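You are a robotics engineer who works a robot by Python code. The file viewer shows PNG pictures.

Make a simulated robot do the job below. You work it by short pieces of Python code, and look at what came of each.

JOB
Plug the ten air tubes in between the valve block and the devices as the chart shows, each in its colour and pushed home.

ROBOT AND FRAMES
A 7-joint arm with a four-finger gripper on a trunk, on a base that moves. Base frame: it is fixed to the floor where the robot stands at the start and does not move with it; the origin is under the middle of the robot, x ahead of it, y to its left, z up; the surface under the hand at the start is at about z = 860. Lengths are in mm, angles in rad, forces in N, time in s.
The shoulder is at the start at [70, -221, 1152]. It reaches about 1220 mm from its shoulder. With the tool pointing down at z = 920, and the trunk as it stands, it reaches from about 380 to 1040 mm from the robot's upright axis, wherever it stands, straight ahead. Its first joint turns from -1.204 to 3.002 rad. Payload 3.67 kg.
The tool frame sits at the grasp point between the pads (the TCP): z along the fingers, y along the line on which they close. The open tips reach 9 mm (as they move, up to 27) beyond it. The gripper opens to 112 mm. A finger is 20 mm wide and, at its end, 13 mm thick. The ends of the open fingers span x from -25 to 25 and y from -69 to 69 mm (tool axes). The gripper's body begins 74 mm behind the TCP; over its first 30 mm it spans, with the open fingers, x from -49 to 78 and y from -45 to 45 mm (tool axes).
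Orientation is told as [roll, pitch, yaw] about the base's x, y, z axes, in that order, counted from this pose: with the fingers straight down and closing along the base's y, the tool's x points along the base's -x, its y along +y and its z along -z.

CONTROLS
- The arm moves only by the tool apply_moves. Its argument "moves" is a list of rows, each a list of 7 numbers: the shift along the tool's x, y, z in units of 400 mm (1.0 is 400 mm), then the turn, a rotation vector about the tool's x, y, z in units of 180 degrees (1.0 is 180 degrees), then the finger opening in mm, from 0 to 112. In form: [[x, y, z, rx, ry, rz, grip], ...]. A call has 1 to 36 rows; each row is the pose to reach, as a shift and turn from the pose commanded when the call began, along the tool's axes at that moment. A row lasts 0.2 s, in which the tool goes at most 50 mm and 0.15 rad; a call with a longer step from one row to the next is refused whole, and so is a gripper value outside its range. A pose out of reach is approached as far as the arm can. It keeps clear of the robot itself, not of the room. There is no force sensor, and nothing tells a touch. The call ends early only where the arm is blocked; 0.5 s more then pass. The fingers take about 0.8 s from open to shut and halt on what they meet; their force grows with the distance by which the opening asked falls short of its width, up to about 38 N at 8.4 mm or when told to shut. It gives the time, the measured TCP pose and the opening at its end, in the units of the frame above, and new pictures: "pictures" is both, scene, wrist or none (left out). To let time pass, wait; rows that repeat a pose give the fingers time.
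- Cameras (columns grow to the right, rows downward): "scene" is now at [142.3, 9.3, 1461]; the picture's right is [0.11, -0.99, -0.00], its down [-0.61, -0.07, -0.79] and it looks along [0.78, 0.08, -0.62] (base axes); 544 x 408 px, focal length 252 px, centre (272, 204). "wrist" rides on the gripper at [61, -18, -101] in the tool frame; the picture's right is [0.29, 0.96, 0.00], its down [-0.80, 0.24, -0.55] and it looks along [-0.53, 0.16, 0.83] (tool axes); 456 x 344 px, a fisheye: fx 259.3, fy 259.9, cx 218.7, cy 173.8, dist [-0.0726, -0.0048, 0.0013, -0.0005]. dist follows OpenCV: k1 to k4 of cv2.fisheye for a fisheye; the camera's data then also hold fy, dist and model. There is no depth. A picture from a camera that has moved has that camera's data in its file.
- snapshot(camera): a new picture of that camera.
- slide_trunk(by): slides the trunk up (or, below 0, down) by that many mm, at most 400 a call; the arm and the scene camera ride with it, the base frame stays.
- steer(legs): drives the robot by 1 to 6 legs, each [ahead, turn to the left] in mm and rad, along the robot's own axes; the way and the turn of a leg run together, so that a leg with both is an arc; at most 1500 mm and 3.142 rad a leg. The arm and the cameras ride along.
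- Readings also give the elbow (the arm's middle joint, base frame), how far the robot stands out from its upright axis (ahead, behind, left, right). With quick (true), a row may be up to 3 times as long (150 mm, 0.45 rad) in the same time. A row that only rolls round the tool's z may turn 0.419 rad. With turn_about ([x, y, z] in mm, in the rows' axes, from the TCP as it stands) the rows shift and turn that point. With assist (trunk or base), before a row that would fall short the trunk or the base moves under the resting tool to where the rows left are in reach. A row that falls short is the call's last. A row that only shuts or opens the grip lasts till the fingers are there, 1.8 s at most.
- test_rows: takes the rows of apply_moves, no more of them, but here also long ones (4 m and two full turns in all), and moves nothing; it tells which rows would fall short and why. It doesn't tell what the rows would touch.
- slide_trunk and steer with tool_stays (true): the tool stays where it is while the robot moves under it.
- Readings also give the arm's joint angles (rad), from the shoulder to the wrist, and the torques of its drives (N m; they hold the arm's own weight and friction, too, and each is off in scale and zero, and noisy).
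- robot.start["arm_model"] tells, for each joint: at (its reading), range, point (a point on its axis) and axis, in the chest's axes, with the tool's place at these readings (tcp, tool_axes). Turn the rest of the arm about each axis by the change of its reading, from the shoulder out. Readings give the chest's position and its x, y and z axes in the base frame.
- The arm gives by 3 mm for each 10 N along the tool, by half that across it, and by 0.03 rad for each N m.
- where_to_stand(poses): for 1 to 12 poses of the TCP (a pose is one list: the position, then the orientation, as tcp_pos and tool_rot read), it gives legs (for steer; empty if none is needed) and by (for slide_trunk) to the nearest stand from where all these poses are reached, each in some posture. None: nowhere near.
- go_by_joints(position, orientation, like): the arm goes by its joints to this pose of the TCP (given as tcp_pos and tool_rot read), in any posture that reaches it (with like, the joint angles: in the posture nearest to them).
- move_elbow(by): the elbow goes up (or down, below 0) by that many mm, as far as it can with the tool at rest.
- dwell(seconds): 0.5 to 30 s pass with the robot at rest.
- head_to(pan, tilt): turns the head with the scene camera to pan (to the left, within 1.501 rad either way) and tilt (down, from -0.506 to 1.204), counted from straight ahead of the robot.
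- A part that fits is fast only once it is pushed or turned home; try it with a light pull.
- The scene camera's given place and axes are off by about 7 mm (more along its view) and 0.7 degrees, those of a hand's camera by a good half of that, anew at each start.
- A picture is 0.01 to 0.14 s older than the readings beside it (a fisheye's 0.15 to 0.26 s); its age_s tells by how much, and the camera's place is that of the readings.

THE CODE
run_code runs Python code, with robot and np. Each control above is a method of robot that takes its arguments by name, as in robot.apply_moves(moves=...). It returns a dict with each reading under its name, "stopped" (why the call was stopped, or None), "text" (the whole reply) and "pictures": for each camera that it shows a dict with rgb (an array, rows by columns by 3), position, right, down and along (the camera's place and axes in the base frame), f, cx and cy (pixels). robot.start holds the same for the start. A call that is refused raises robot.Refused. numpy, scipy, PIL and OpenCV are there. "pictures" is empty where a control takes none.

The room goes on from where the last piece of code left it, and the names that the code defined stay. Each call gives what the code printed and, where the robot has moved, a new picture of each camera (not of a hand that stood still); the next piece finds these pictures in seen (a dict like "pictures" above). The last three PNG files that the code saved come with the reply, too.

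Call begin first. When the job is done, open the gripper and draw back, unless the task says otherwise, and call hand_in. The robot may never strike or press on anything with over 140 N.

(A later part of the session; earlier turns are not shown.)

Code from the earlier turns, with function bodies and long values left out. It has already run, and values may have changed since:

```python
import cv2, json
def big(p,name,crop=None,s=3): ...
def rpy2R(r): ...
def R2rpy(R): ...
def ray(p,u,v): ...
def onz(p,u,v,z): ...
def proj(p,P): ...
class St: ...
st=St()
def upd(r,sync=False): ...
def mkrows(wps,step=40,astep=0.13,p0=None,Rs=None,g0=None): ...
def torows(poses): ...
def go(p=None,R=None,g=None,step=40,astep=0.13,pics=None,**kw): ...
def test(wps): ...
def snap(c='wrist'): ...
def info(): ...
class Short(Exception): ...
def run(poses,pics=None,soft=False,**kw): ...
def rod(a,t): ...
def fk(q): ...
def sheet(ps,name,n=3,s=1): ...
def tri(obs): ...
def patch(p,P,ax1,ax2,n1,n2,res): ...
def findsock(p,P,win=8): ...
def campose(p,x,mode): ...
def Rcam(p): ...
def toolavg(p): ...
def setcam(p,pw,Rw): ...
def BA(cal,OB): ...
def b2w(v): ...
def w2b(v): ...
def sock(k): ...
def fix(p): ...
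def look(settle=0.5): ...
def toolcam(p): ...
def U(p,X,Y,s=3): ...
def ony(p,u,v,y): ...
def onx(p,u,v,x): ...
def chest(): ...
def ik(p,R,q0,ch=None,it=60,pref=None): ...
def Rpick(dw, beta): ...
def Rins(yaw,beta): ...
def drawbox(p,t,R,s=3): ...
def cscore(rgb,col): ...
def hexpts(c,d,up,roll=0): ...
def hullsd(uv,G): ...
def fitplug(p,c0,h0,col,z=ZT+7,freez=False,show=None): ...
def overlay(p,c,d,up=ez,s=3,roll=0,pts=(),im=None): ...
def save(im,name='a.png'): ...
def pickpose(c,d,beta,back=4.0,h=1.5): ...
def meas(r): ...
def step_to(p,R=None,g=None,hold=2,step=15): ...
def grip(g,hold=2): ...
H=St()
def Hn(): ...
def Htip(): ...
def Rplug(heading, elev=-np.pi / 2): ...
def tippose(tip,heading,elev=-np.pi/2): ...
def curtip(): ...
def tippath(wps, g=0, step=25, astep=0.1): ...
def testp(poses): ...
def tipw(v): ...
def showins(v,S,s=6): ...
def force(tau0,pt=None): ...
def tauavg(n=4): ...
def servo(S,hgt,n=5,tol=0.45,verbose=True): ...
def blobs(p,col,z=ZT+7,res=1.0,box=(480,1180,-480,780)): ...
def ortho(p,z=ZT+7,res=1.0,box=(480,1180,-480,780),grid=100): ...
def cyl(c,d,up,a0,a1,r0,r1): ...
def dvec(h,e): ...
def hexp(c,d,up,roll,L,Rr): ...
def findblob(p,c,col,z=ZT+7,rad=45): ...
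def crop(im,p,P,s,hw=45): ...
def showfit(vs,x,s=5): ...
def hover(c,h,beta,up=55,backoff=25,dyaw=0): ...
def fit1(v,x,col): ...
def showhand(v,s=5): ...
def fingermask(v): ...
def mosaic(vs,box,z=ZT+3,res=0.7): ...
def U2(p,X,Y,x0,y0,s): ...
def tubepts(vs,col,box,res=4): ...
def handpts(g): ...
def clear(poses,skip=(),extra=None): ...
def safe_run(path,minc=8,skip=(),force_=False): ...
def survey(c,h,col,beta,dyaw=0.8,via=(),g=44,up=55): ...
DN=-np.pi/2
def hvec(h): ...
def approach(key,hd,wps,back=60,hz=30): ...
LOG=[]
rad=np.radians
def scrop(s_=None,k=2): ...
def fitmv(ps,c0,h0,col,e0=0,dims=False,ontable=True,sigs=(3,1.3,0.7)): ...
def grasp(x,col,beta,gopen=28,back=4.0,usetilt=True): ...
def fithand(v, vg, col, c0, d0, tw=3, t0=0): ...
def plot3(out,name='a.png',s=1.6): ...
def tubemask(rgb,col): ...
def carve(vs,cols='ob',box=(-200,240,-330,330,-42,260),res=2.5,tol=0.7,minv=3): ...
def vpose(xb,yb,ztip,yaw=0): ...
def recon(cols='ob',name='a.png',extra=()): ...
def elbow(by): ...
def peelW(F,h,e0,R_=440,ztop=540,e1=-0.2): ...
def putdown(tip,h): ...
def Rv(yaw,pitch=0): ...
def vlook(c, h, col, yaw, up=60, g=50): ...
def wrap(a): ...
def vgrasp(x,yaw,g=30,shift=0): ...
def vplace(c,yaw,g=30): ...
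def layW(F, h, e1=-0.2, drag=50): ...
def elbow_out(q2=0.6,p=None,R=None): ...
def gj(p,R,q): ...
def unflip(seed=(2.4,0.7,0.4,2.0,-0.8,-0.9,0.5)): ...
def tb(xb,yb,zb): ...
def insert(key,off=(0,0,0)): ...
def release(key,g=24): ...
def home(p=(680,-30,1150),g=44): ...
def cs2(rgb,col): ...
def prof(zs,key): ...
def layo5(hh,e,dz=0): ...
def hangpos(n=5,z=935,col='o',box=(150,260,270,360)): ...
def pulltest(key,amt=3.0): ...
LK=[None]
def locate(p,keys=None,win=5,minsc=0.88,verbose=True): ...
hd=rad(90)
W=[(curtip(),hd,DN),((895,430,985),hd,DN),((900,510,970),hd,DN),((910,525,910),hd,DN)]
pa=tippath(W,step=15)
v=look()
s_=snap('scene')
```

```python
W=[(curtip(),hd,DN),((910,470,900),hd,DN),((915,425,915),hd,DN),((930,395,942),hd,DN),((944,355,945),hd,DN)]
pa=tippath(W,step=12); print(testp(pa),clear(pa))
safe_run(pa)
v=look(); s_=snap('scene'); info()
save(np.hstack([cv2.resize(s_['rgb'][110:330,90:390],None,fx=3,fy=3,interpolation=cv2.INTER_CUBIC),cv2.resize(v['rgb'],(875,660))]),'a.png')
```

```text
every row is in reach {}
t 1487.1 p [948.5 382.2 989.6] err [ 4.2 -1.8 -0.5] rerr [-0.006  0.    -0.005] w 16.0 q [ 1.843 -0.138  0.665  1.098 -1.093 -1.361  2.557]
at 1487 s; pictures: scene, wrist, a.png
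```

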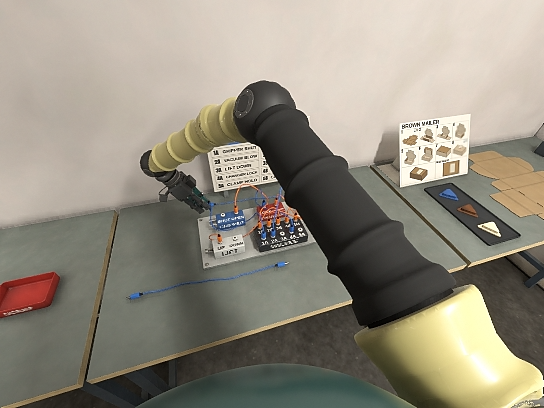

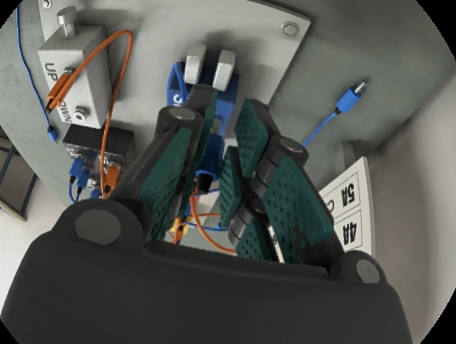

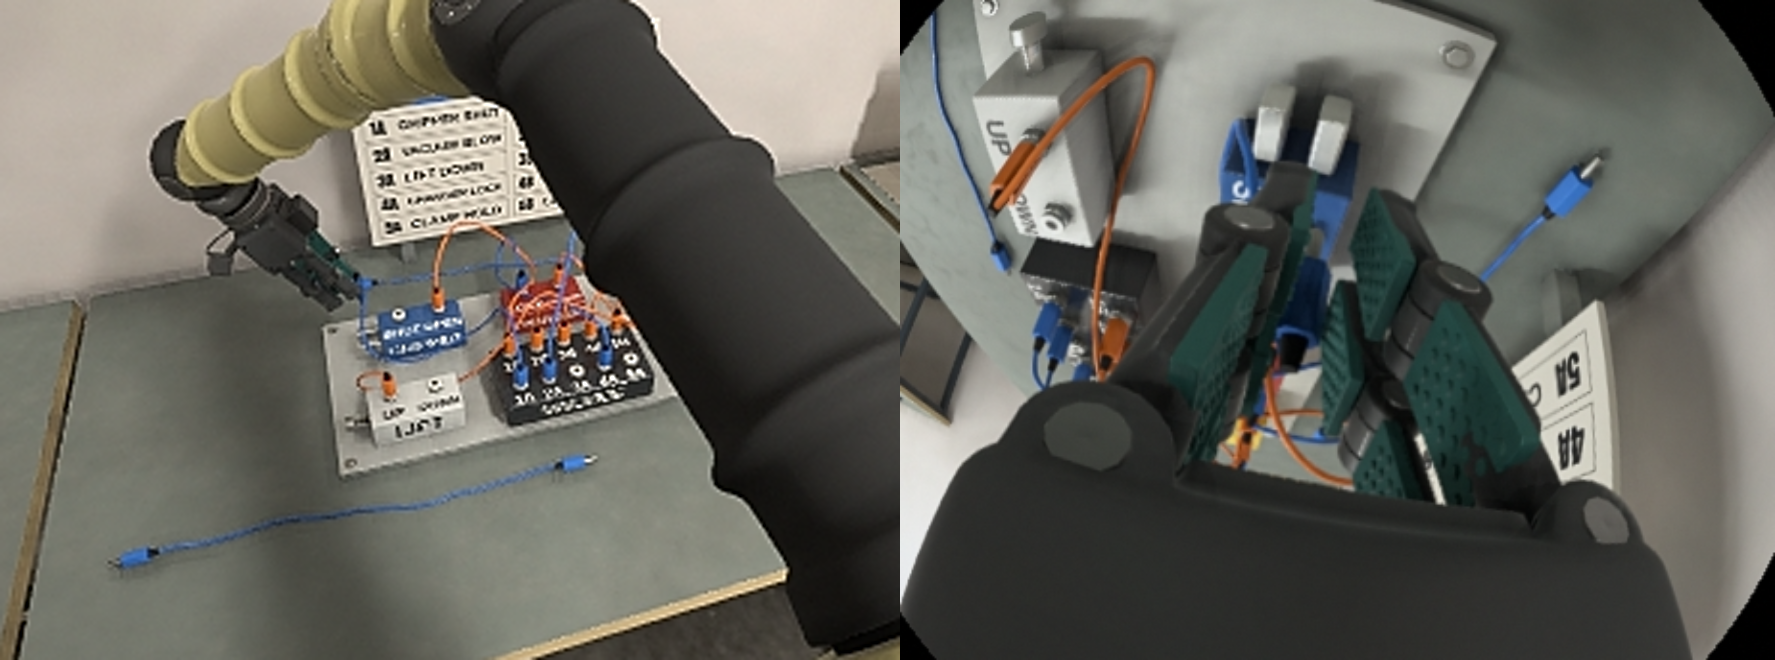

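```python
S=sock('SHUT')
v=approach('SHUT',hd,[(curtip(),hd,DN),((950,315,950),hd,DN)],back=-8,hz=30)
for k in ('SHUT','DOWN','3A'):
    Q,sc=findsock(look(),sock(k),5); print(k,None if Q is None else (Q-sock(k)).round(2),round(sc,3))
```

```text
locate ['DOWN'] dx [ 0.3 -0.1 -0.2] [ 0. -0.  0.] px 0.0
t 1489.1 p [947.8 337.2 973.9] err [ 1.9 -1.3 -1.2] rerr [-0.006  0.    -0.005] w 16.0 q [ 1.843 -0.073  0.649  1.164 -1.133 -1.316  2.566]
tip-sock [ 2.243 -1.435 11.095]
home clearance {'gripper': 3.6, 'plate': 39.6} open {'gripper': 3.6, 'plate': 39.6}
SHUT [ 0.72 -0.05  0.  ] 0.631
DOWN [-0.08 -0.13  0.  ] 0.968
3A [-1.28 -1.34  0.  ] 0.781
at 1491 s; pictures: scene, wrist, a.png
```

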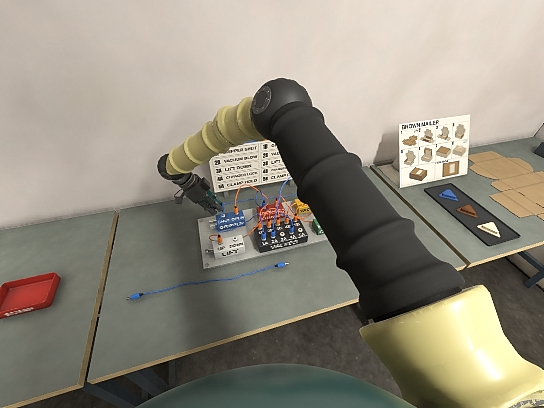

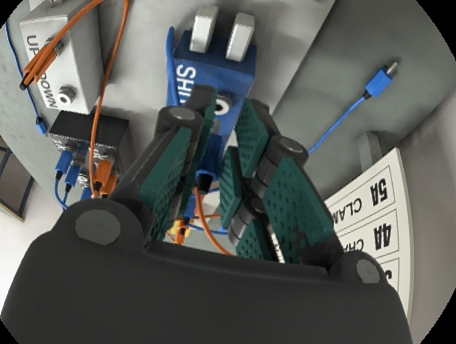

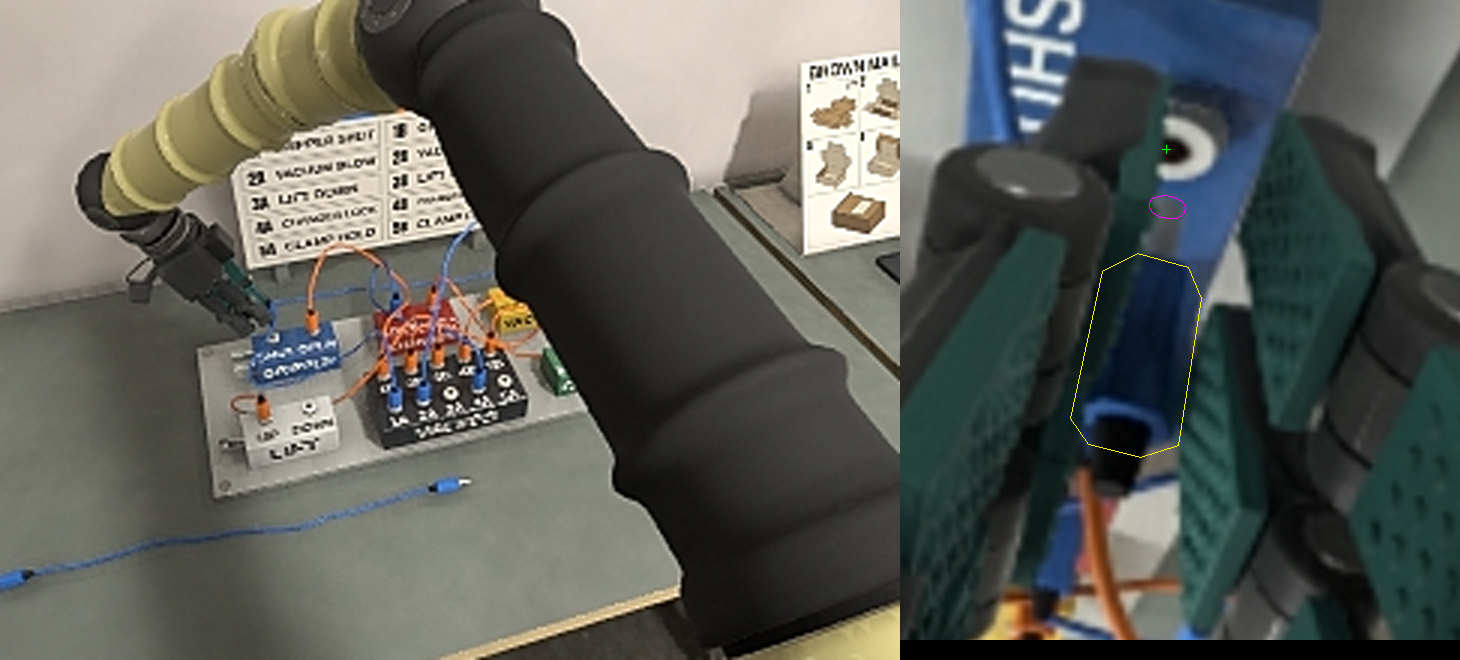

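```python
def portoff(key,refs,sh=5.5,n=2):
    # shift so that the port shows between the fingers; offset of the port as seen, after locating on refs
    S=sock(key); v=locate(look(),keys=refs,verbose=False); e=tipw(v)-S
    step_to(st.cp-e+[0,0,12]-st.cR[:,1]*sh,hold=3); out=[]
    for i in range(n):
        v=look(); v=locate(v,keys=refs,verbose=False) if refs else v
        Q,sc=findsock(v,S,5); print(key,None if Q is None else (Q-S).round(2),round(sc,3),'n',v.get('n'))
        if Q is not None and sc>0.9: out.append(Q-S)
    save(showins(v,S,4),'a.png')
    return np.mean(out,0) if out else None
off=portoff('SHUT',['DOWN']); print(off)
```

```text
SHUT [-0.13  0.21  0.  ] 0.97 n 1
SHUT [-0.04  0.23  0.  ] 0.97 n 1
[-0.085  0.217  0.   ]
at 1493 s; pictures: scene, wrist, a.png
```

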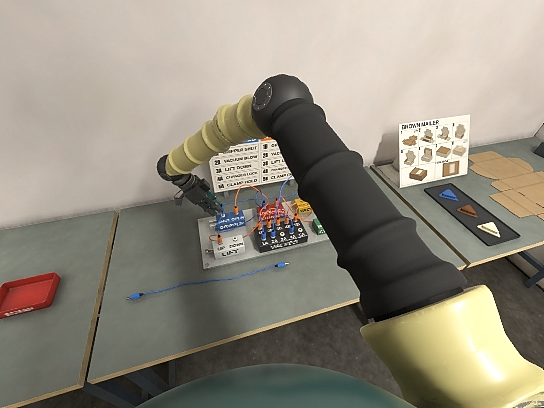

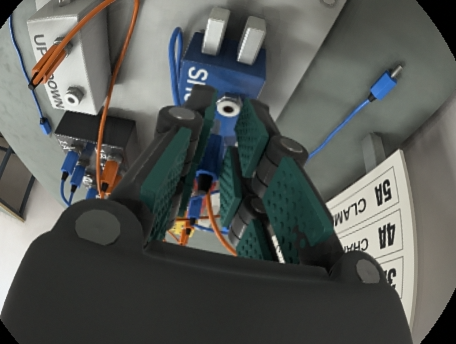

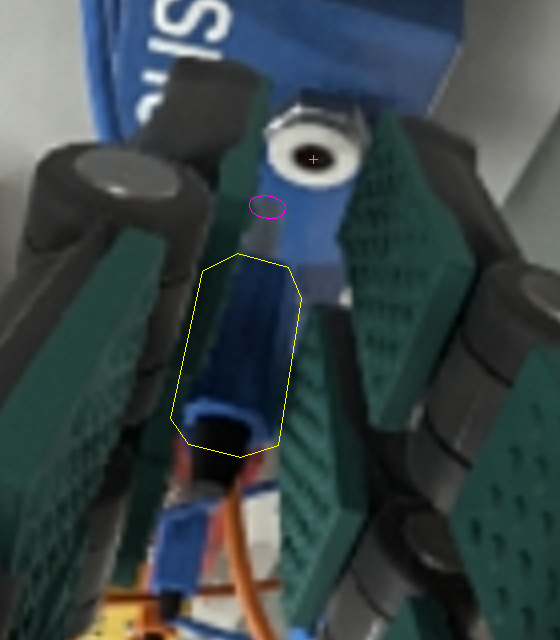

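```python
LK[0]=['DOWN']
ok=insert('SHUT',off=off); info()
```

```text
servo 1 [1.2 0.1 0. ]
not aligned
t 1500.9 p [947.6 339.3 965.7] err [ 3.2 -2.5 -1.6] rerr [-0.006  0.    -0.005] w 16.0 q [ 1.836 -0.084  0.639  1.157 -1.126 -1.307  2.566]
at 1501 s; pictures: scene, wrist, i.png
```

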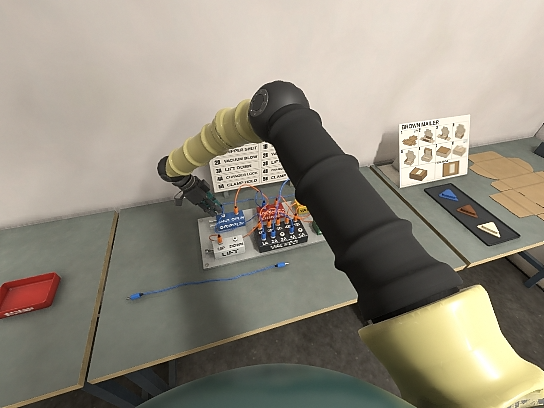

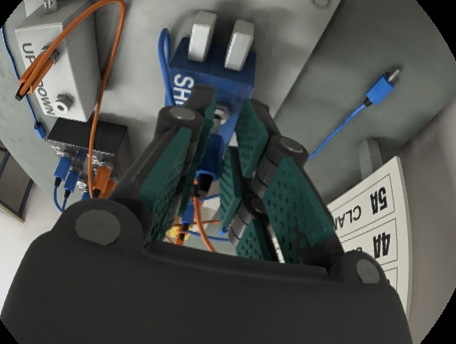

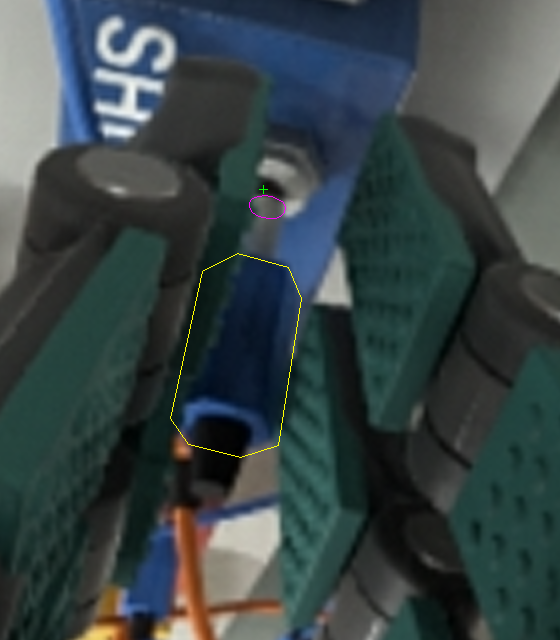

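```python
def servo(S,hgt,n=5,tol=0.45,verbose=True):
    L=[]
    for i in range(14):
        v=locate(look(0.5),verbose=False); e=tipw(v)-(S+[0,0,hgt]); L.append(str(e.round(1)))
        if np.hypot(e[0],e[1])<tol and abs(e[2])<1.2: break
        if i<13: step_to(st.cp-e*(0.85 if np.linalg.norm(e)>2.5 else 0.5))
    print(' '.join(L))
    return v,e
ok=insert('SHUT',off=off); info()
```

```text
[ 1.3  0.1 -0. ] [ 1.3  0.1 -0. ] [ 0.5  0.3 -0.3] [ 0.5  0.3 -0.3] [-0.7 -0.9  0.1] [0.2 0.6 1.3] [-0.4 -0.3  0.6] [-0.2 -0.4  0.2]
servo 1 [-0.2 -0.4  0.2]
0.1/0N -2.3/-0N -3.9/3N -5.7/4N -8.7/5N -10.7/10N -14.6/9N -15.4/13N -15.6/19N | tip [  0.6  -0.2 -15.6] w 16.0 n 1
pull: tip [  0.6   0.7 -15.2] F [ 3.8  0.9 -7.2]
-19.6:-15.5/7N -24.6:-15.5/18N -16.6:-15.7/5N
OK
t 1523.6 p [946.5 339.2 946.6] err [ 3.4 -2.4  0.3] rerr [-0.011 -0.003 -0.004] w 16.0 q [ 1.805 -0.089  0.634  1.143 -1.145 -1.297  2.578]
at 1524 s; pictures: scene, wrist, i.png
```

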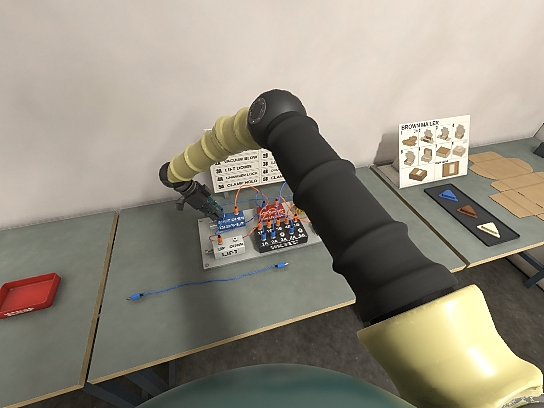

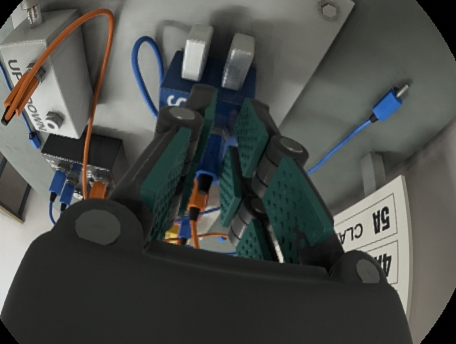

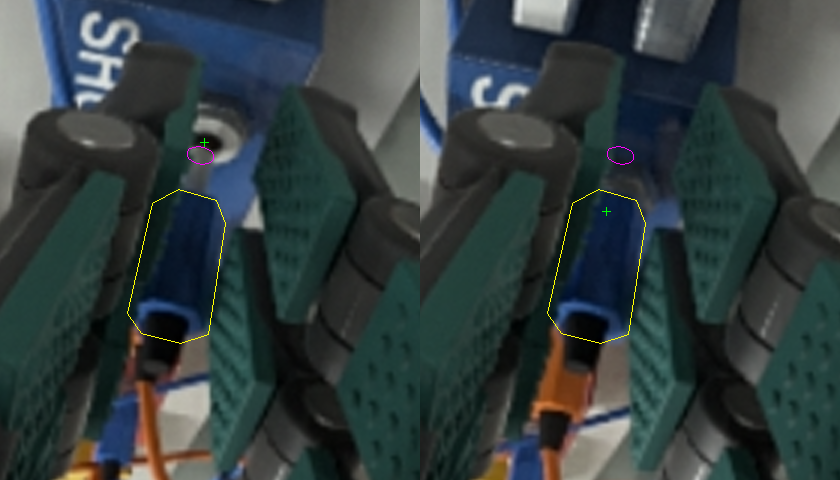

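```python
hv=release('SHUT'); go(st.cp+hv*50+[0,0,25],step=15); go(st.cp+hv*20+[0,0,120]); LK[0]=None
go((760,380,1180))
home()
s_=snap('scene'); info()
save(scrop(s_,4),'a.png'); save(ortho(s_,res=1.2),'b.png')
```

```text
t 1534.3 p [ 678.5  -29.8 1149. ] err [-1.5  0.2 -1. ] rerr [-0.003  0.001 -0.003] w 43.6 q [ 2.44   1.114  0.63   2.159 -1.346 -1.283  0.857]
at 1534 s; pictures: scene, wrist, i.png, a.png, b.png
```

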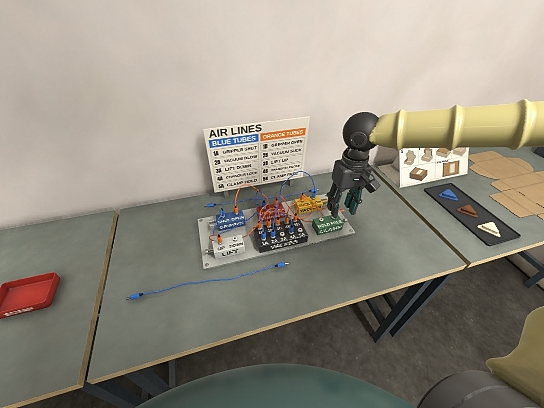

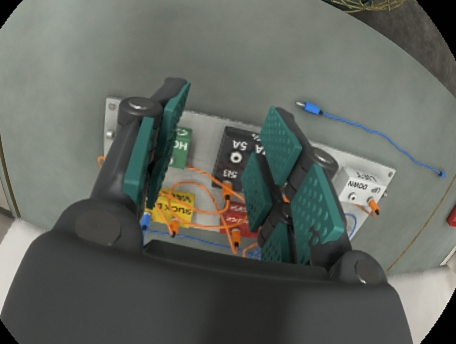

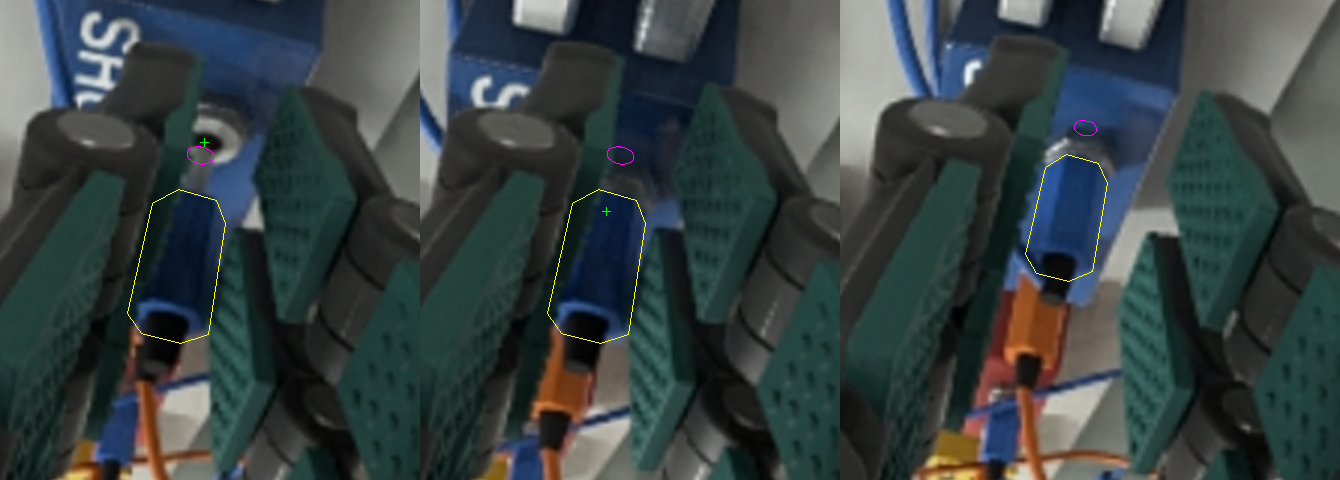

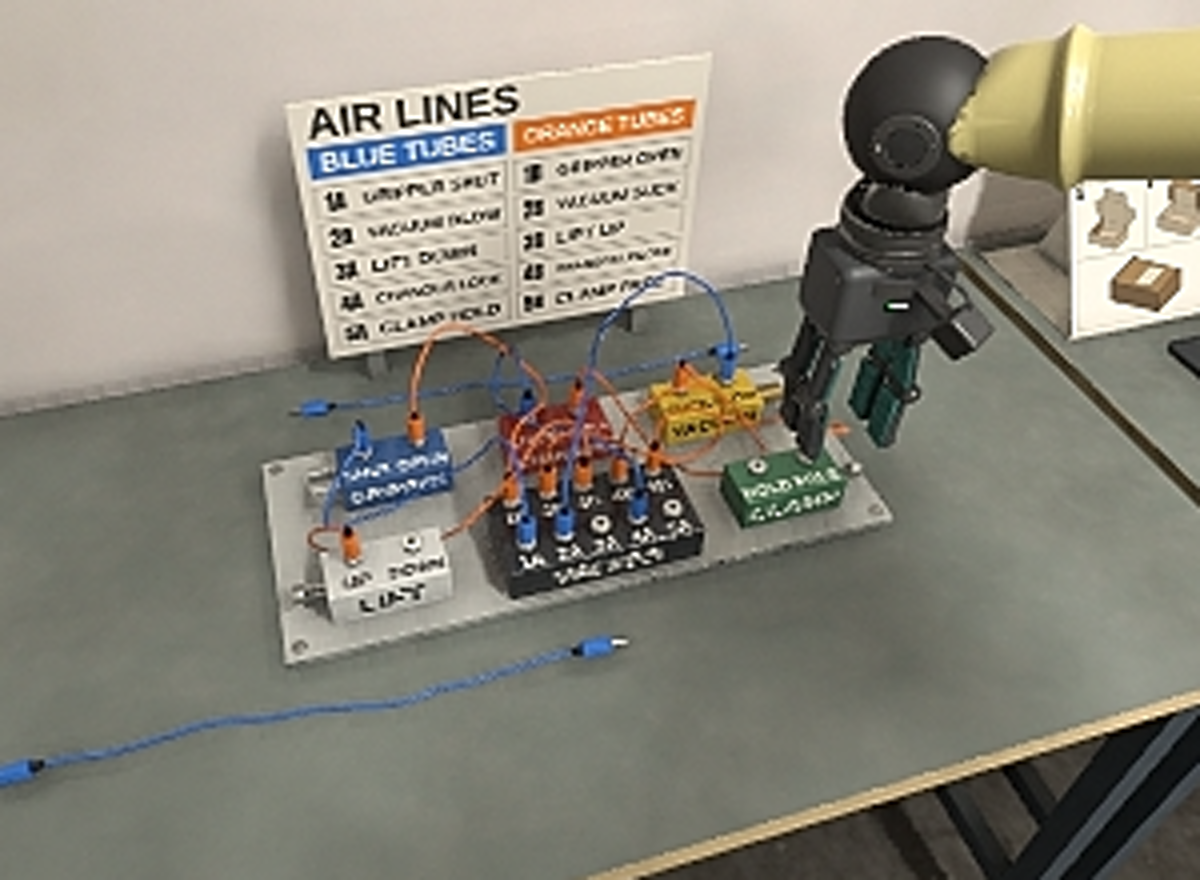

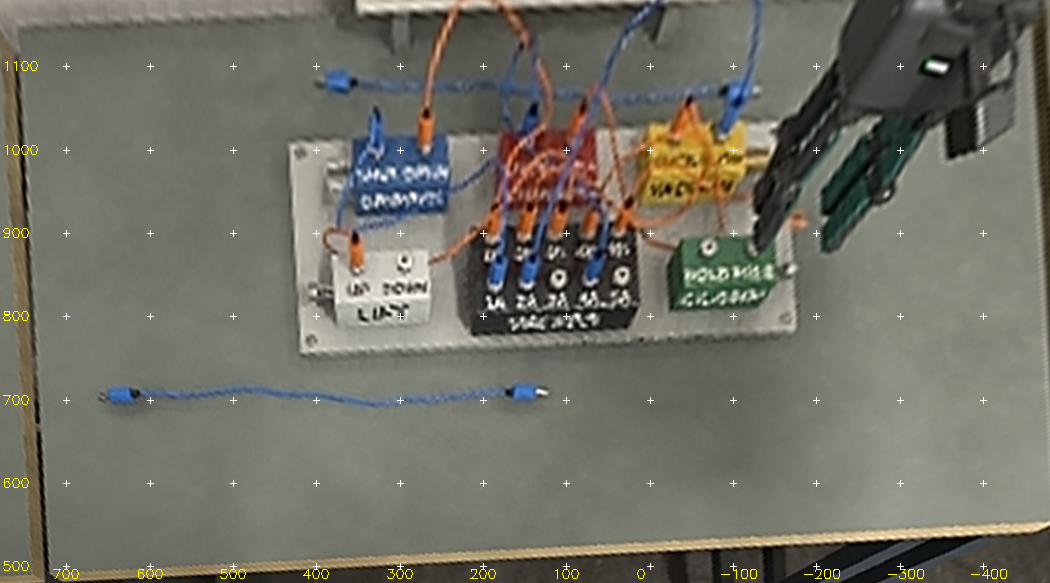

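```python
beta=rad(27.5)
elbow(200)
x=survey((700,135),rad(-90),'b',beta,dyaw=0.6)
info(); print(st.r['elbow'])
```

```text
elbow [367.4, -201.1, 1695.4] None [ 2.716  0.634  0.086  2.159 -0.955 -0.778  0.604]
blob [701.72  133.367 867.   ]
fit [701.559 134.308 866.995  -1.571   0.     -0.056] 0.086
grasp clearance {'table': 1.5, 'plate': 17.6, 'valves': 26.2, 'lift': 38.4} every row is in reach
t 1544.5 p [709.3 174.4 952. ] err [ 1.4 -1.2  1.1] rerr [ 0.001 -0.002 -0.006] w 43.6 q [ 1.986 -0.183  0.374  1.817 -1.23  -1.403 -0.079]
[638.4, 213.9, 1503.7]
at 1544 s; pictures: scene, wrist, a.png
```

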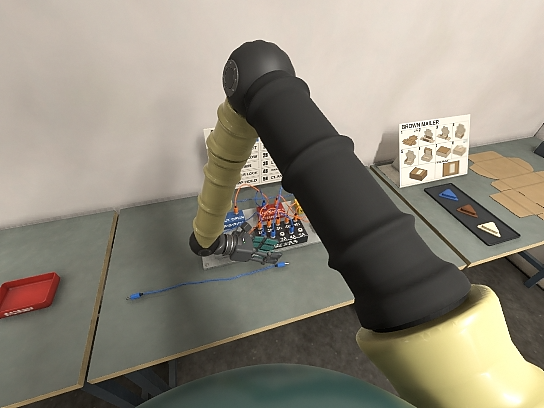

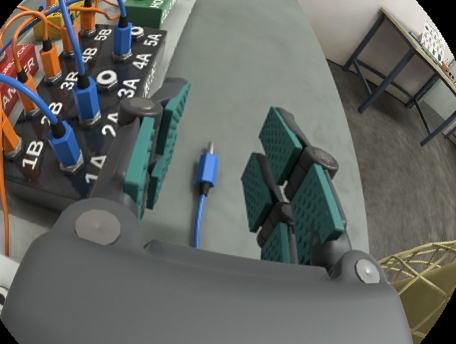

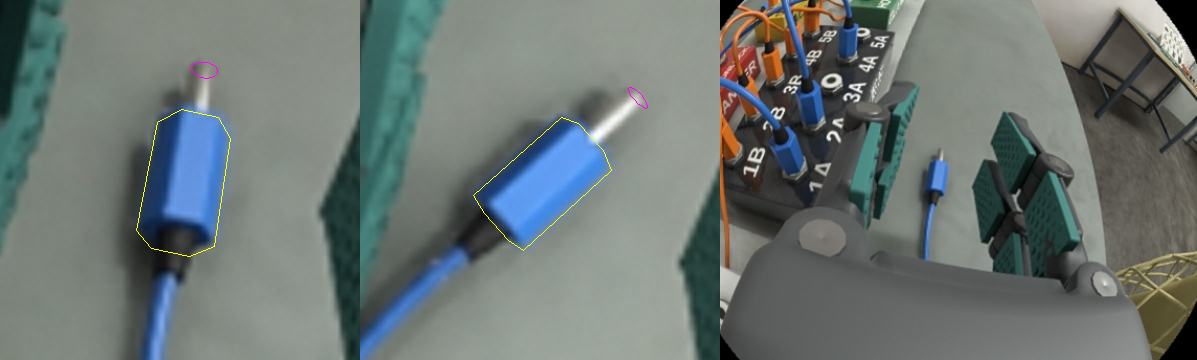

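```python
v=grasp(x,'b',beta,gopen=28,back=4.0,usetilt=True); info(); print(H.c,H.d,np.degrees(H.h), st.r['elbow'])
h=H.h%(2*np.pi)
safe_run(tippath([(curtip(),h,0),((690,130,950),h,-0.3),((680,155,1000),rad(255),-0.9)],step=18))
v=look(); s_=snap('scene')
save(np.hstack([cv2.resize(s_['rgb'][130:350,90:390],None,fx=3,fy=3,interpolation=cv2.INTER_CUBIC),cv2.resize(v['rgb'],(875,660))]),'a.png')
```

```text
clearance {'plate': 18.5, 'valves': 27.2, 'lift': 38.5}
fit [701.713 136.657 869.738  -1.586   0.001  -0.078] 0.193 off [ 0.349 -1.387  0.684]
fit [701.837 135.494 870.047  -1.59    0.     -0.05 ] 0.196 err [ 0.02  -0.493 -0.6  ] free tilt 0.061 F [ 0.4 -0.3  0.5]
in hand [-14.883  -0.197  26.428] [ 0.46  -0.002  0.888]
width 16.1
t 1552.7 p [703.4 154.2 921.7] err [ 2.9 -0.6  1.8] rerr [-0.    -0.    -0.002] w 16.1 q [ 1.93  -0.171  0.34   1.806 -1.26  -1.377 -0.045]
[-14.883  -0.3    26.428] [0.46  0.    0.888] -91.07268991538905 [644.0, 207.9, 1477.8]
at 1556 s; pictures: scene, wrist, g.png, a.png
```

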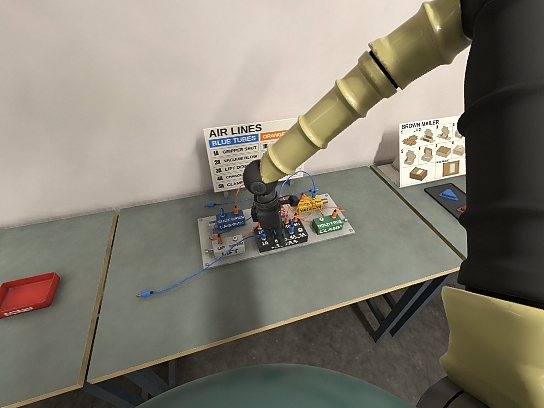

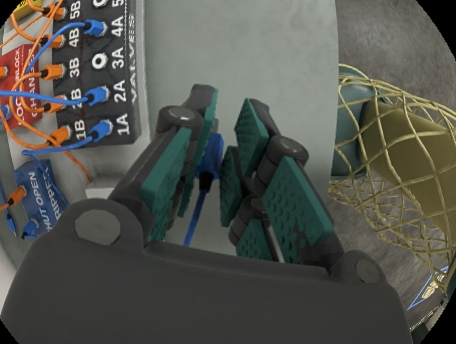

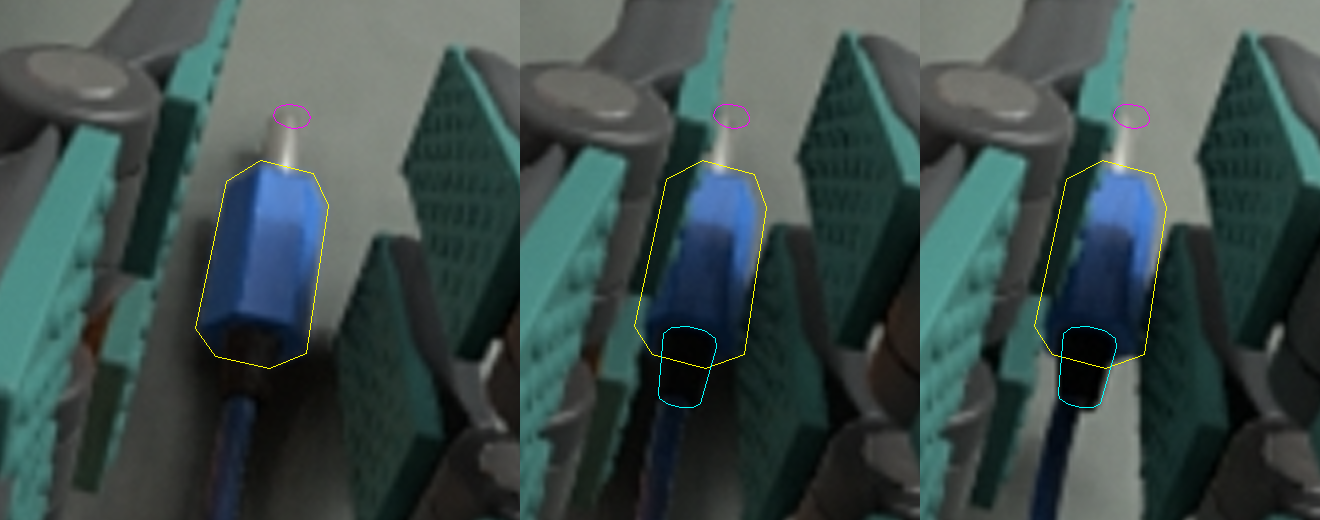

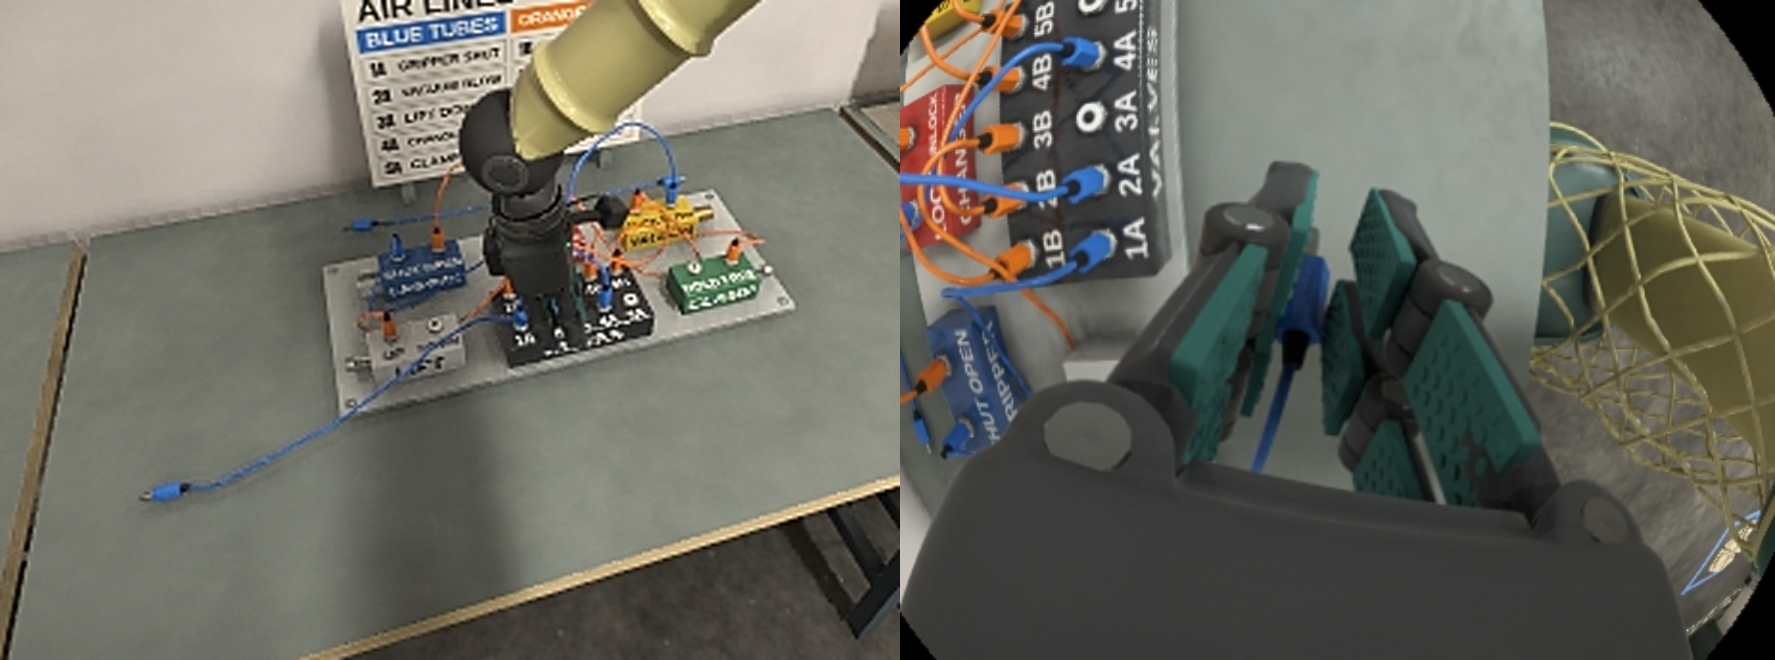

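```python
ims=[]
for (v0,vg,xx) in [LOG[-5],LOG[-3],LOG[-2],LOG[-1]]:
    c=vg['rgb'][112:200,180:240]; c=cv2.resize(c,None,fx=6,fy=6,interpolation=cv2.INTER_CUBIC).copy()
    c=np.clip((c/255.)**0.6*255,0,255).astype(np.uint8)
    for yy in range(0,528,60): cv2.line(c,(0,yy),(360,yy),(255,255,255),1)
    ims.append(c)
    # put the fitted centre back on the table along the viewing ray
    d=xx[:3]-v0['position']; P=v0['position']+d*(867.0-v0['position'][2])/d[2]
    print(v0['R'].T@(xx[:3]-v0['t']), v0['R'].T@(P-v0['t']))
save(np.hstack(ims),'a.png')
```

```text
[-17.277  -1.302  27.566] [-17.376  -1.281  27.737]
[-18.516   0.705  26.159] [-18.585   0.721  26.275]
[-18.661  -0.891  27.649] [-18.793  -0.862  27.873]
[-14.883  -0.197  26.428] [-16.675   0.228  29.594]
at 1556 s; pictures: a.png
```

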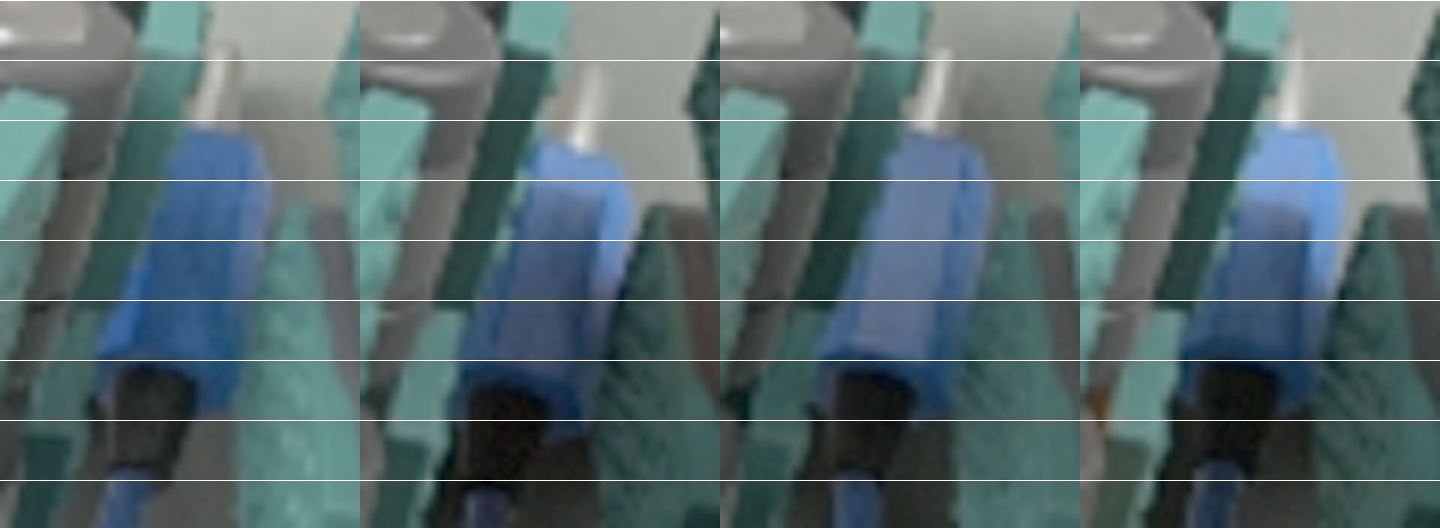

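```python
H.c=np.array([-16.9,-0.3,28.8])
hd=rad(183); S=sock('3A')
for hh in (175,183,191): print(hh, clear([(*tippose(S-[0,0,16.3],rad(hh)),22)],('3A',)))
v=approach('3A',hd,[(curtip(),rad(255),-0.9),((690,115,1000),rad(215),-1.3),(S+hvec(hd)*70+[0,0,55],hd,DN)],back=35,hz=36)
```

```text
175 {'p4A': 3.5, 'p2A': 3.7, 'valves': 7.7, 'p1A': 34.4}
183 {'p2A': 3.2, 'p4A': 3.8, 'valves': 10.7, 'p1A': 36.4}
191 {'p2A': 2.9, 'p4A': 4.3, 'valves': 7.8, 'p4B': 38.1}
locate ['5A', 'DOWN', 'HOLD'] dx [0.  0.  0.2] [-0. -0. -0.] px 0.01
t 1562.0 p [770.2 102.7 976.1] err [ 0.1 -0.5 -0.8] rerr [-0.006  0.004 -0.005] w 16.1 q [ 2.115  0.682  0.503  2.166 -2.271 -0.731  1.737]
tip-sock [ 0.503 -0.882 11.869]
home clearance {'p2A': 6.2, 'p4A': 6.8, 'valves': 10.7, 'p1A': 39.0} open {'p2A': 2.2, 'p4A': 2.8, 'valves': 10.7, 'p1A': 35.6}
at 1562 s; pictures: scene, wrist, a.png
```

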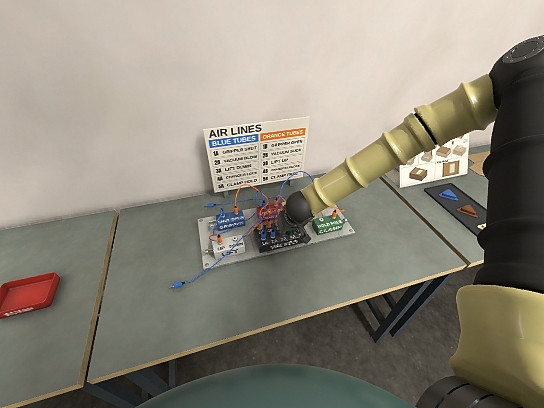

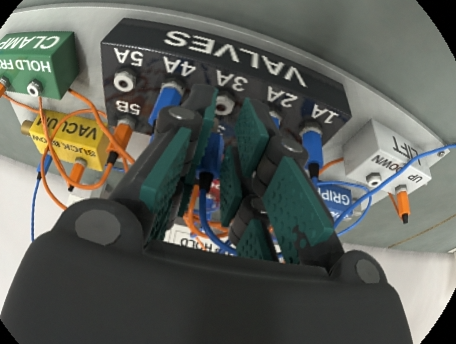

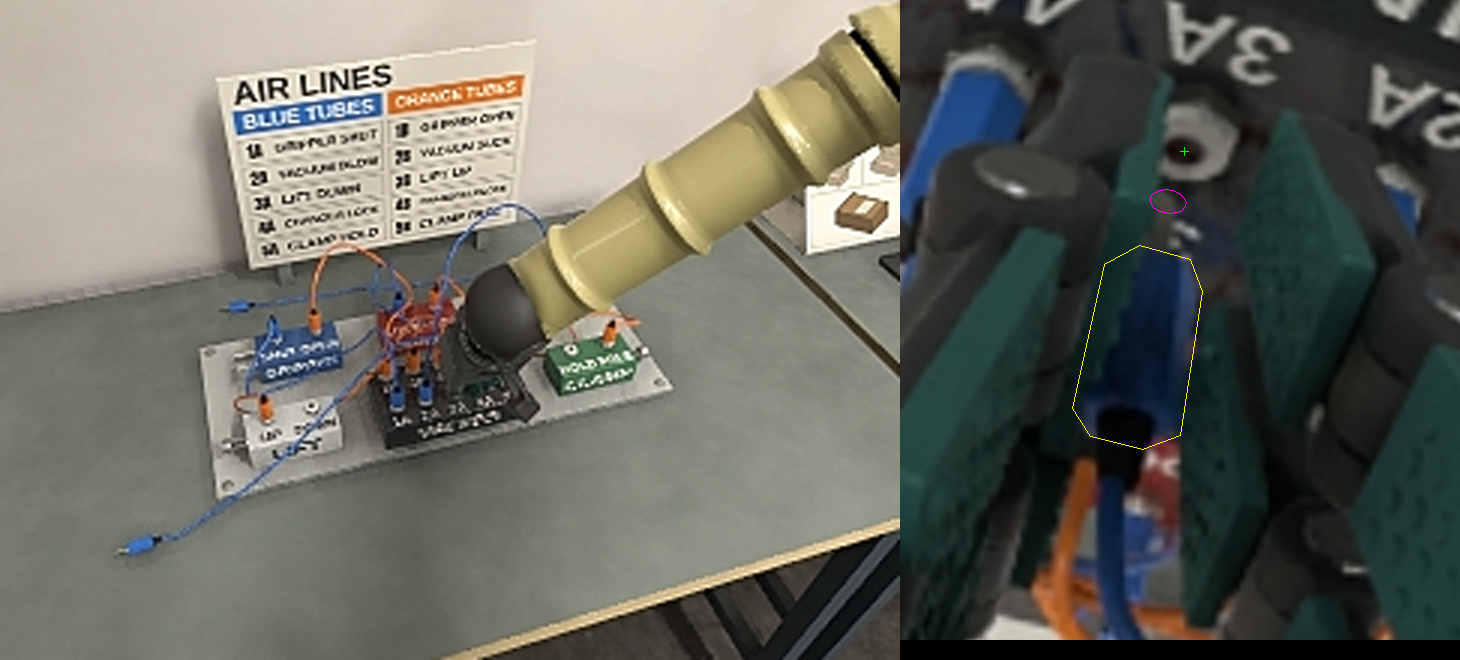

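```python
LK[0]=['5A','DOWN','HOLD']
ok=insert('3A'); info()
```

```text
[ 0.6 -1.   8.3] [ 0.  -1.8  1.2] [-0.2 -0.9  0.7] [ 0.2 -0.4  1.3] [-0.2  0.5  0.6] [ 1.  -0.2  0.3] [ 0.2 -0.4 -0.2]
servo 3 [ 0.2 -0.4 -0.2]
0.9/-2N -0.7/4N -3.6/-2N -5.2/2N -9.2/1N -10.8/6N -11.7/9N -15.7/6N -15.9/13N | tip [  0.3   0.7 -15.9] w 16.1 n 3
pull: tip [ -0.    0.7 -15.6] F [-3.   0.1 -8.9]
-19.9:-15.6/0N -24.9:-15.8/10N -16.9:-15.7/-1N
OK
t 1583.6 p [770.5 103.7 949.8] err [ 1.2 -1.7  2.3] rerr [-0.     0.001 -0.   ] w 16.1 q [ 2.061  0.679  0.51   2.149 -2.332 -0.731  1.775]
at 1584 s; pictures: scene, wrist, i.png
```

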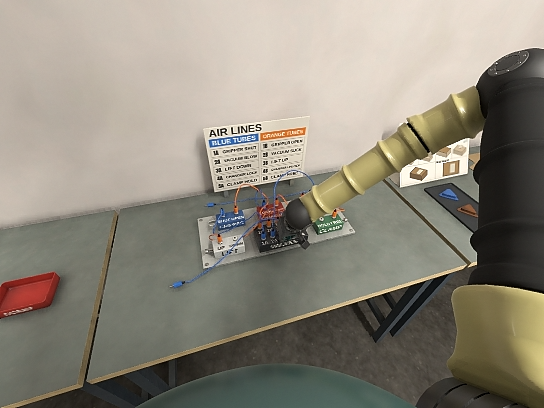

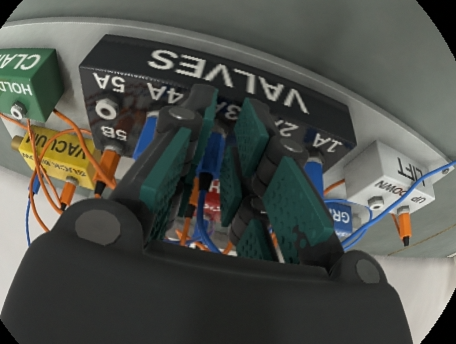

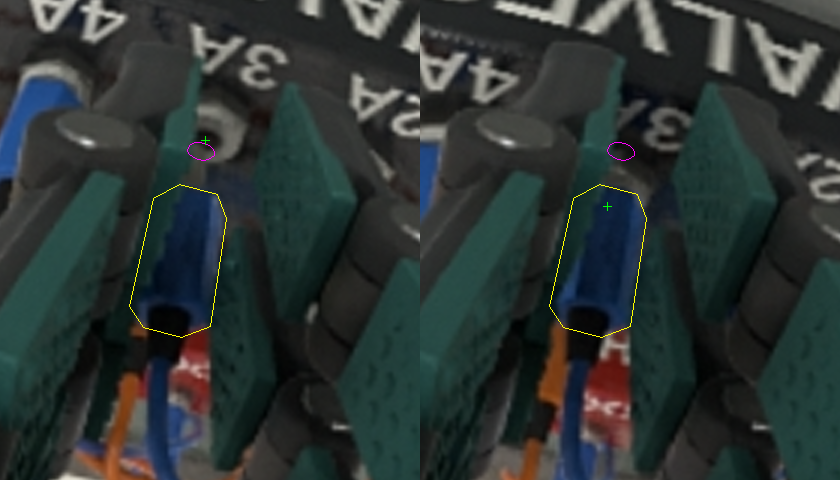

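```python
prof((-24,-28,-18),'3A')
hv=release('3A',g=22); go(st.cp+hv*50+[0,0,20],step=12); go(st.cp+hv*40+[0,0,110]); LK[0]=None
home()
s_=snap('scene'); info()
save(scrop(s_,4),'a.png'); save(ortho(s_,res=1.2),'b.png')
```

```text
-24:-15.8/10N -28:-15.9/19N -18:-15.8/1N
t 1594.4 p [ 679.4  -35.9 1148.8] err [-0.6 -5.9 -1.2] rerr [ 0.     0.001 -0.005] w 43.6 q [ 2.656  0.885  0.281  2.152 -1.178 -1.023  0.752]
at 1594 s; pictures: scene, wrist, i.png, a.png, b.png
```

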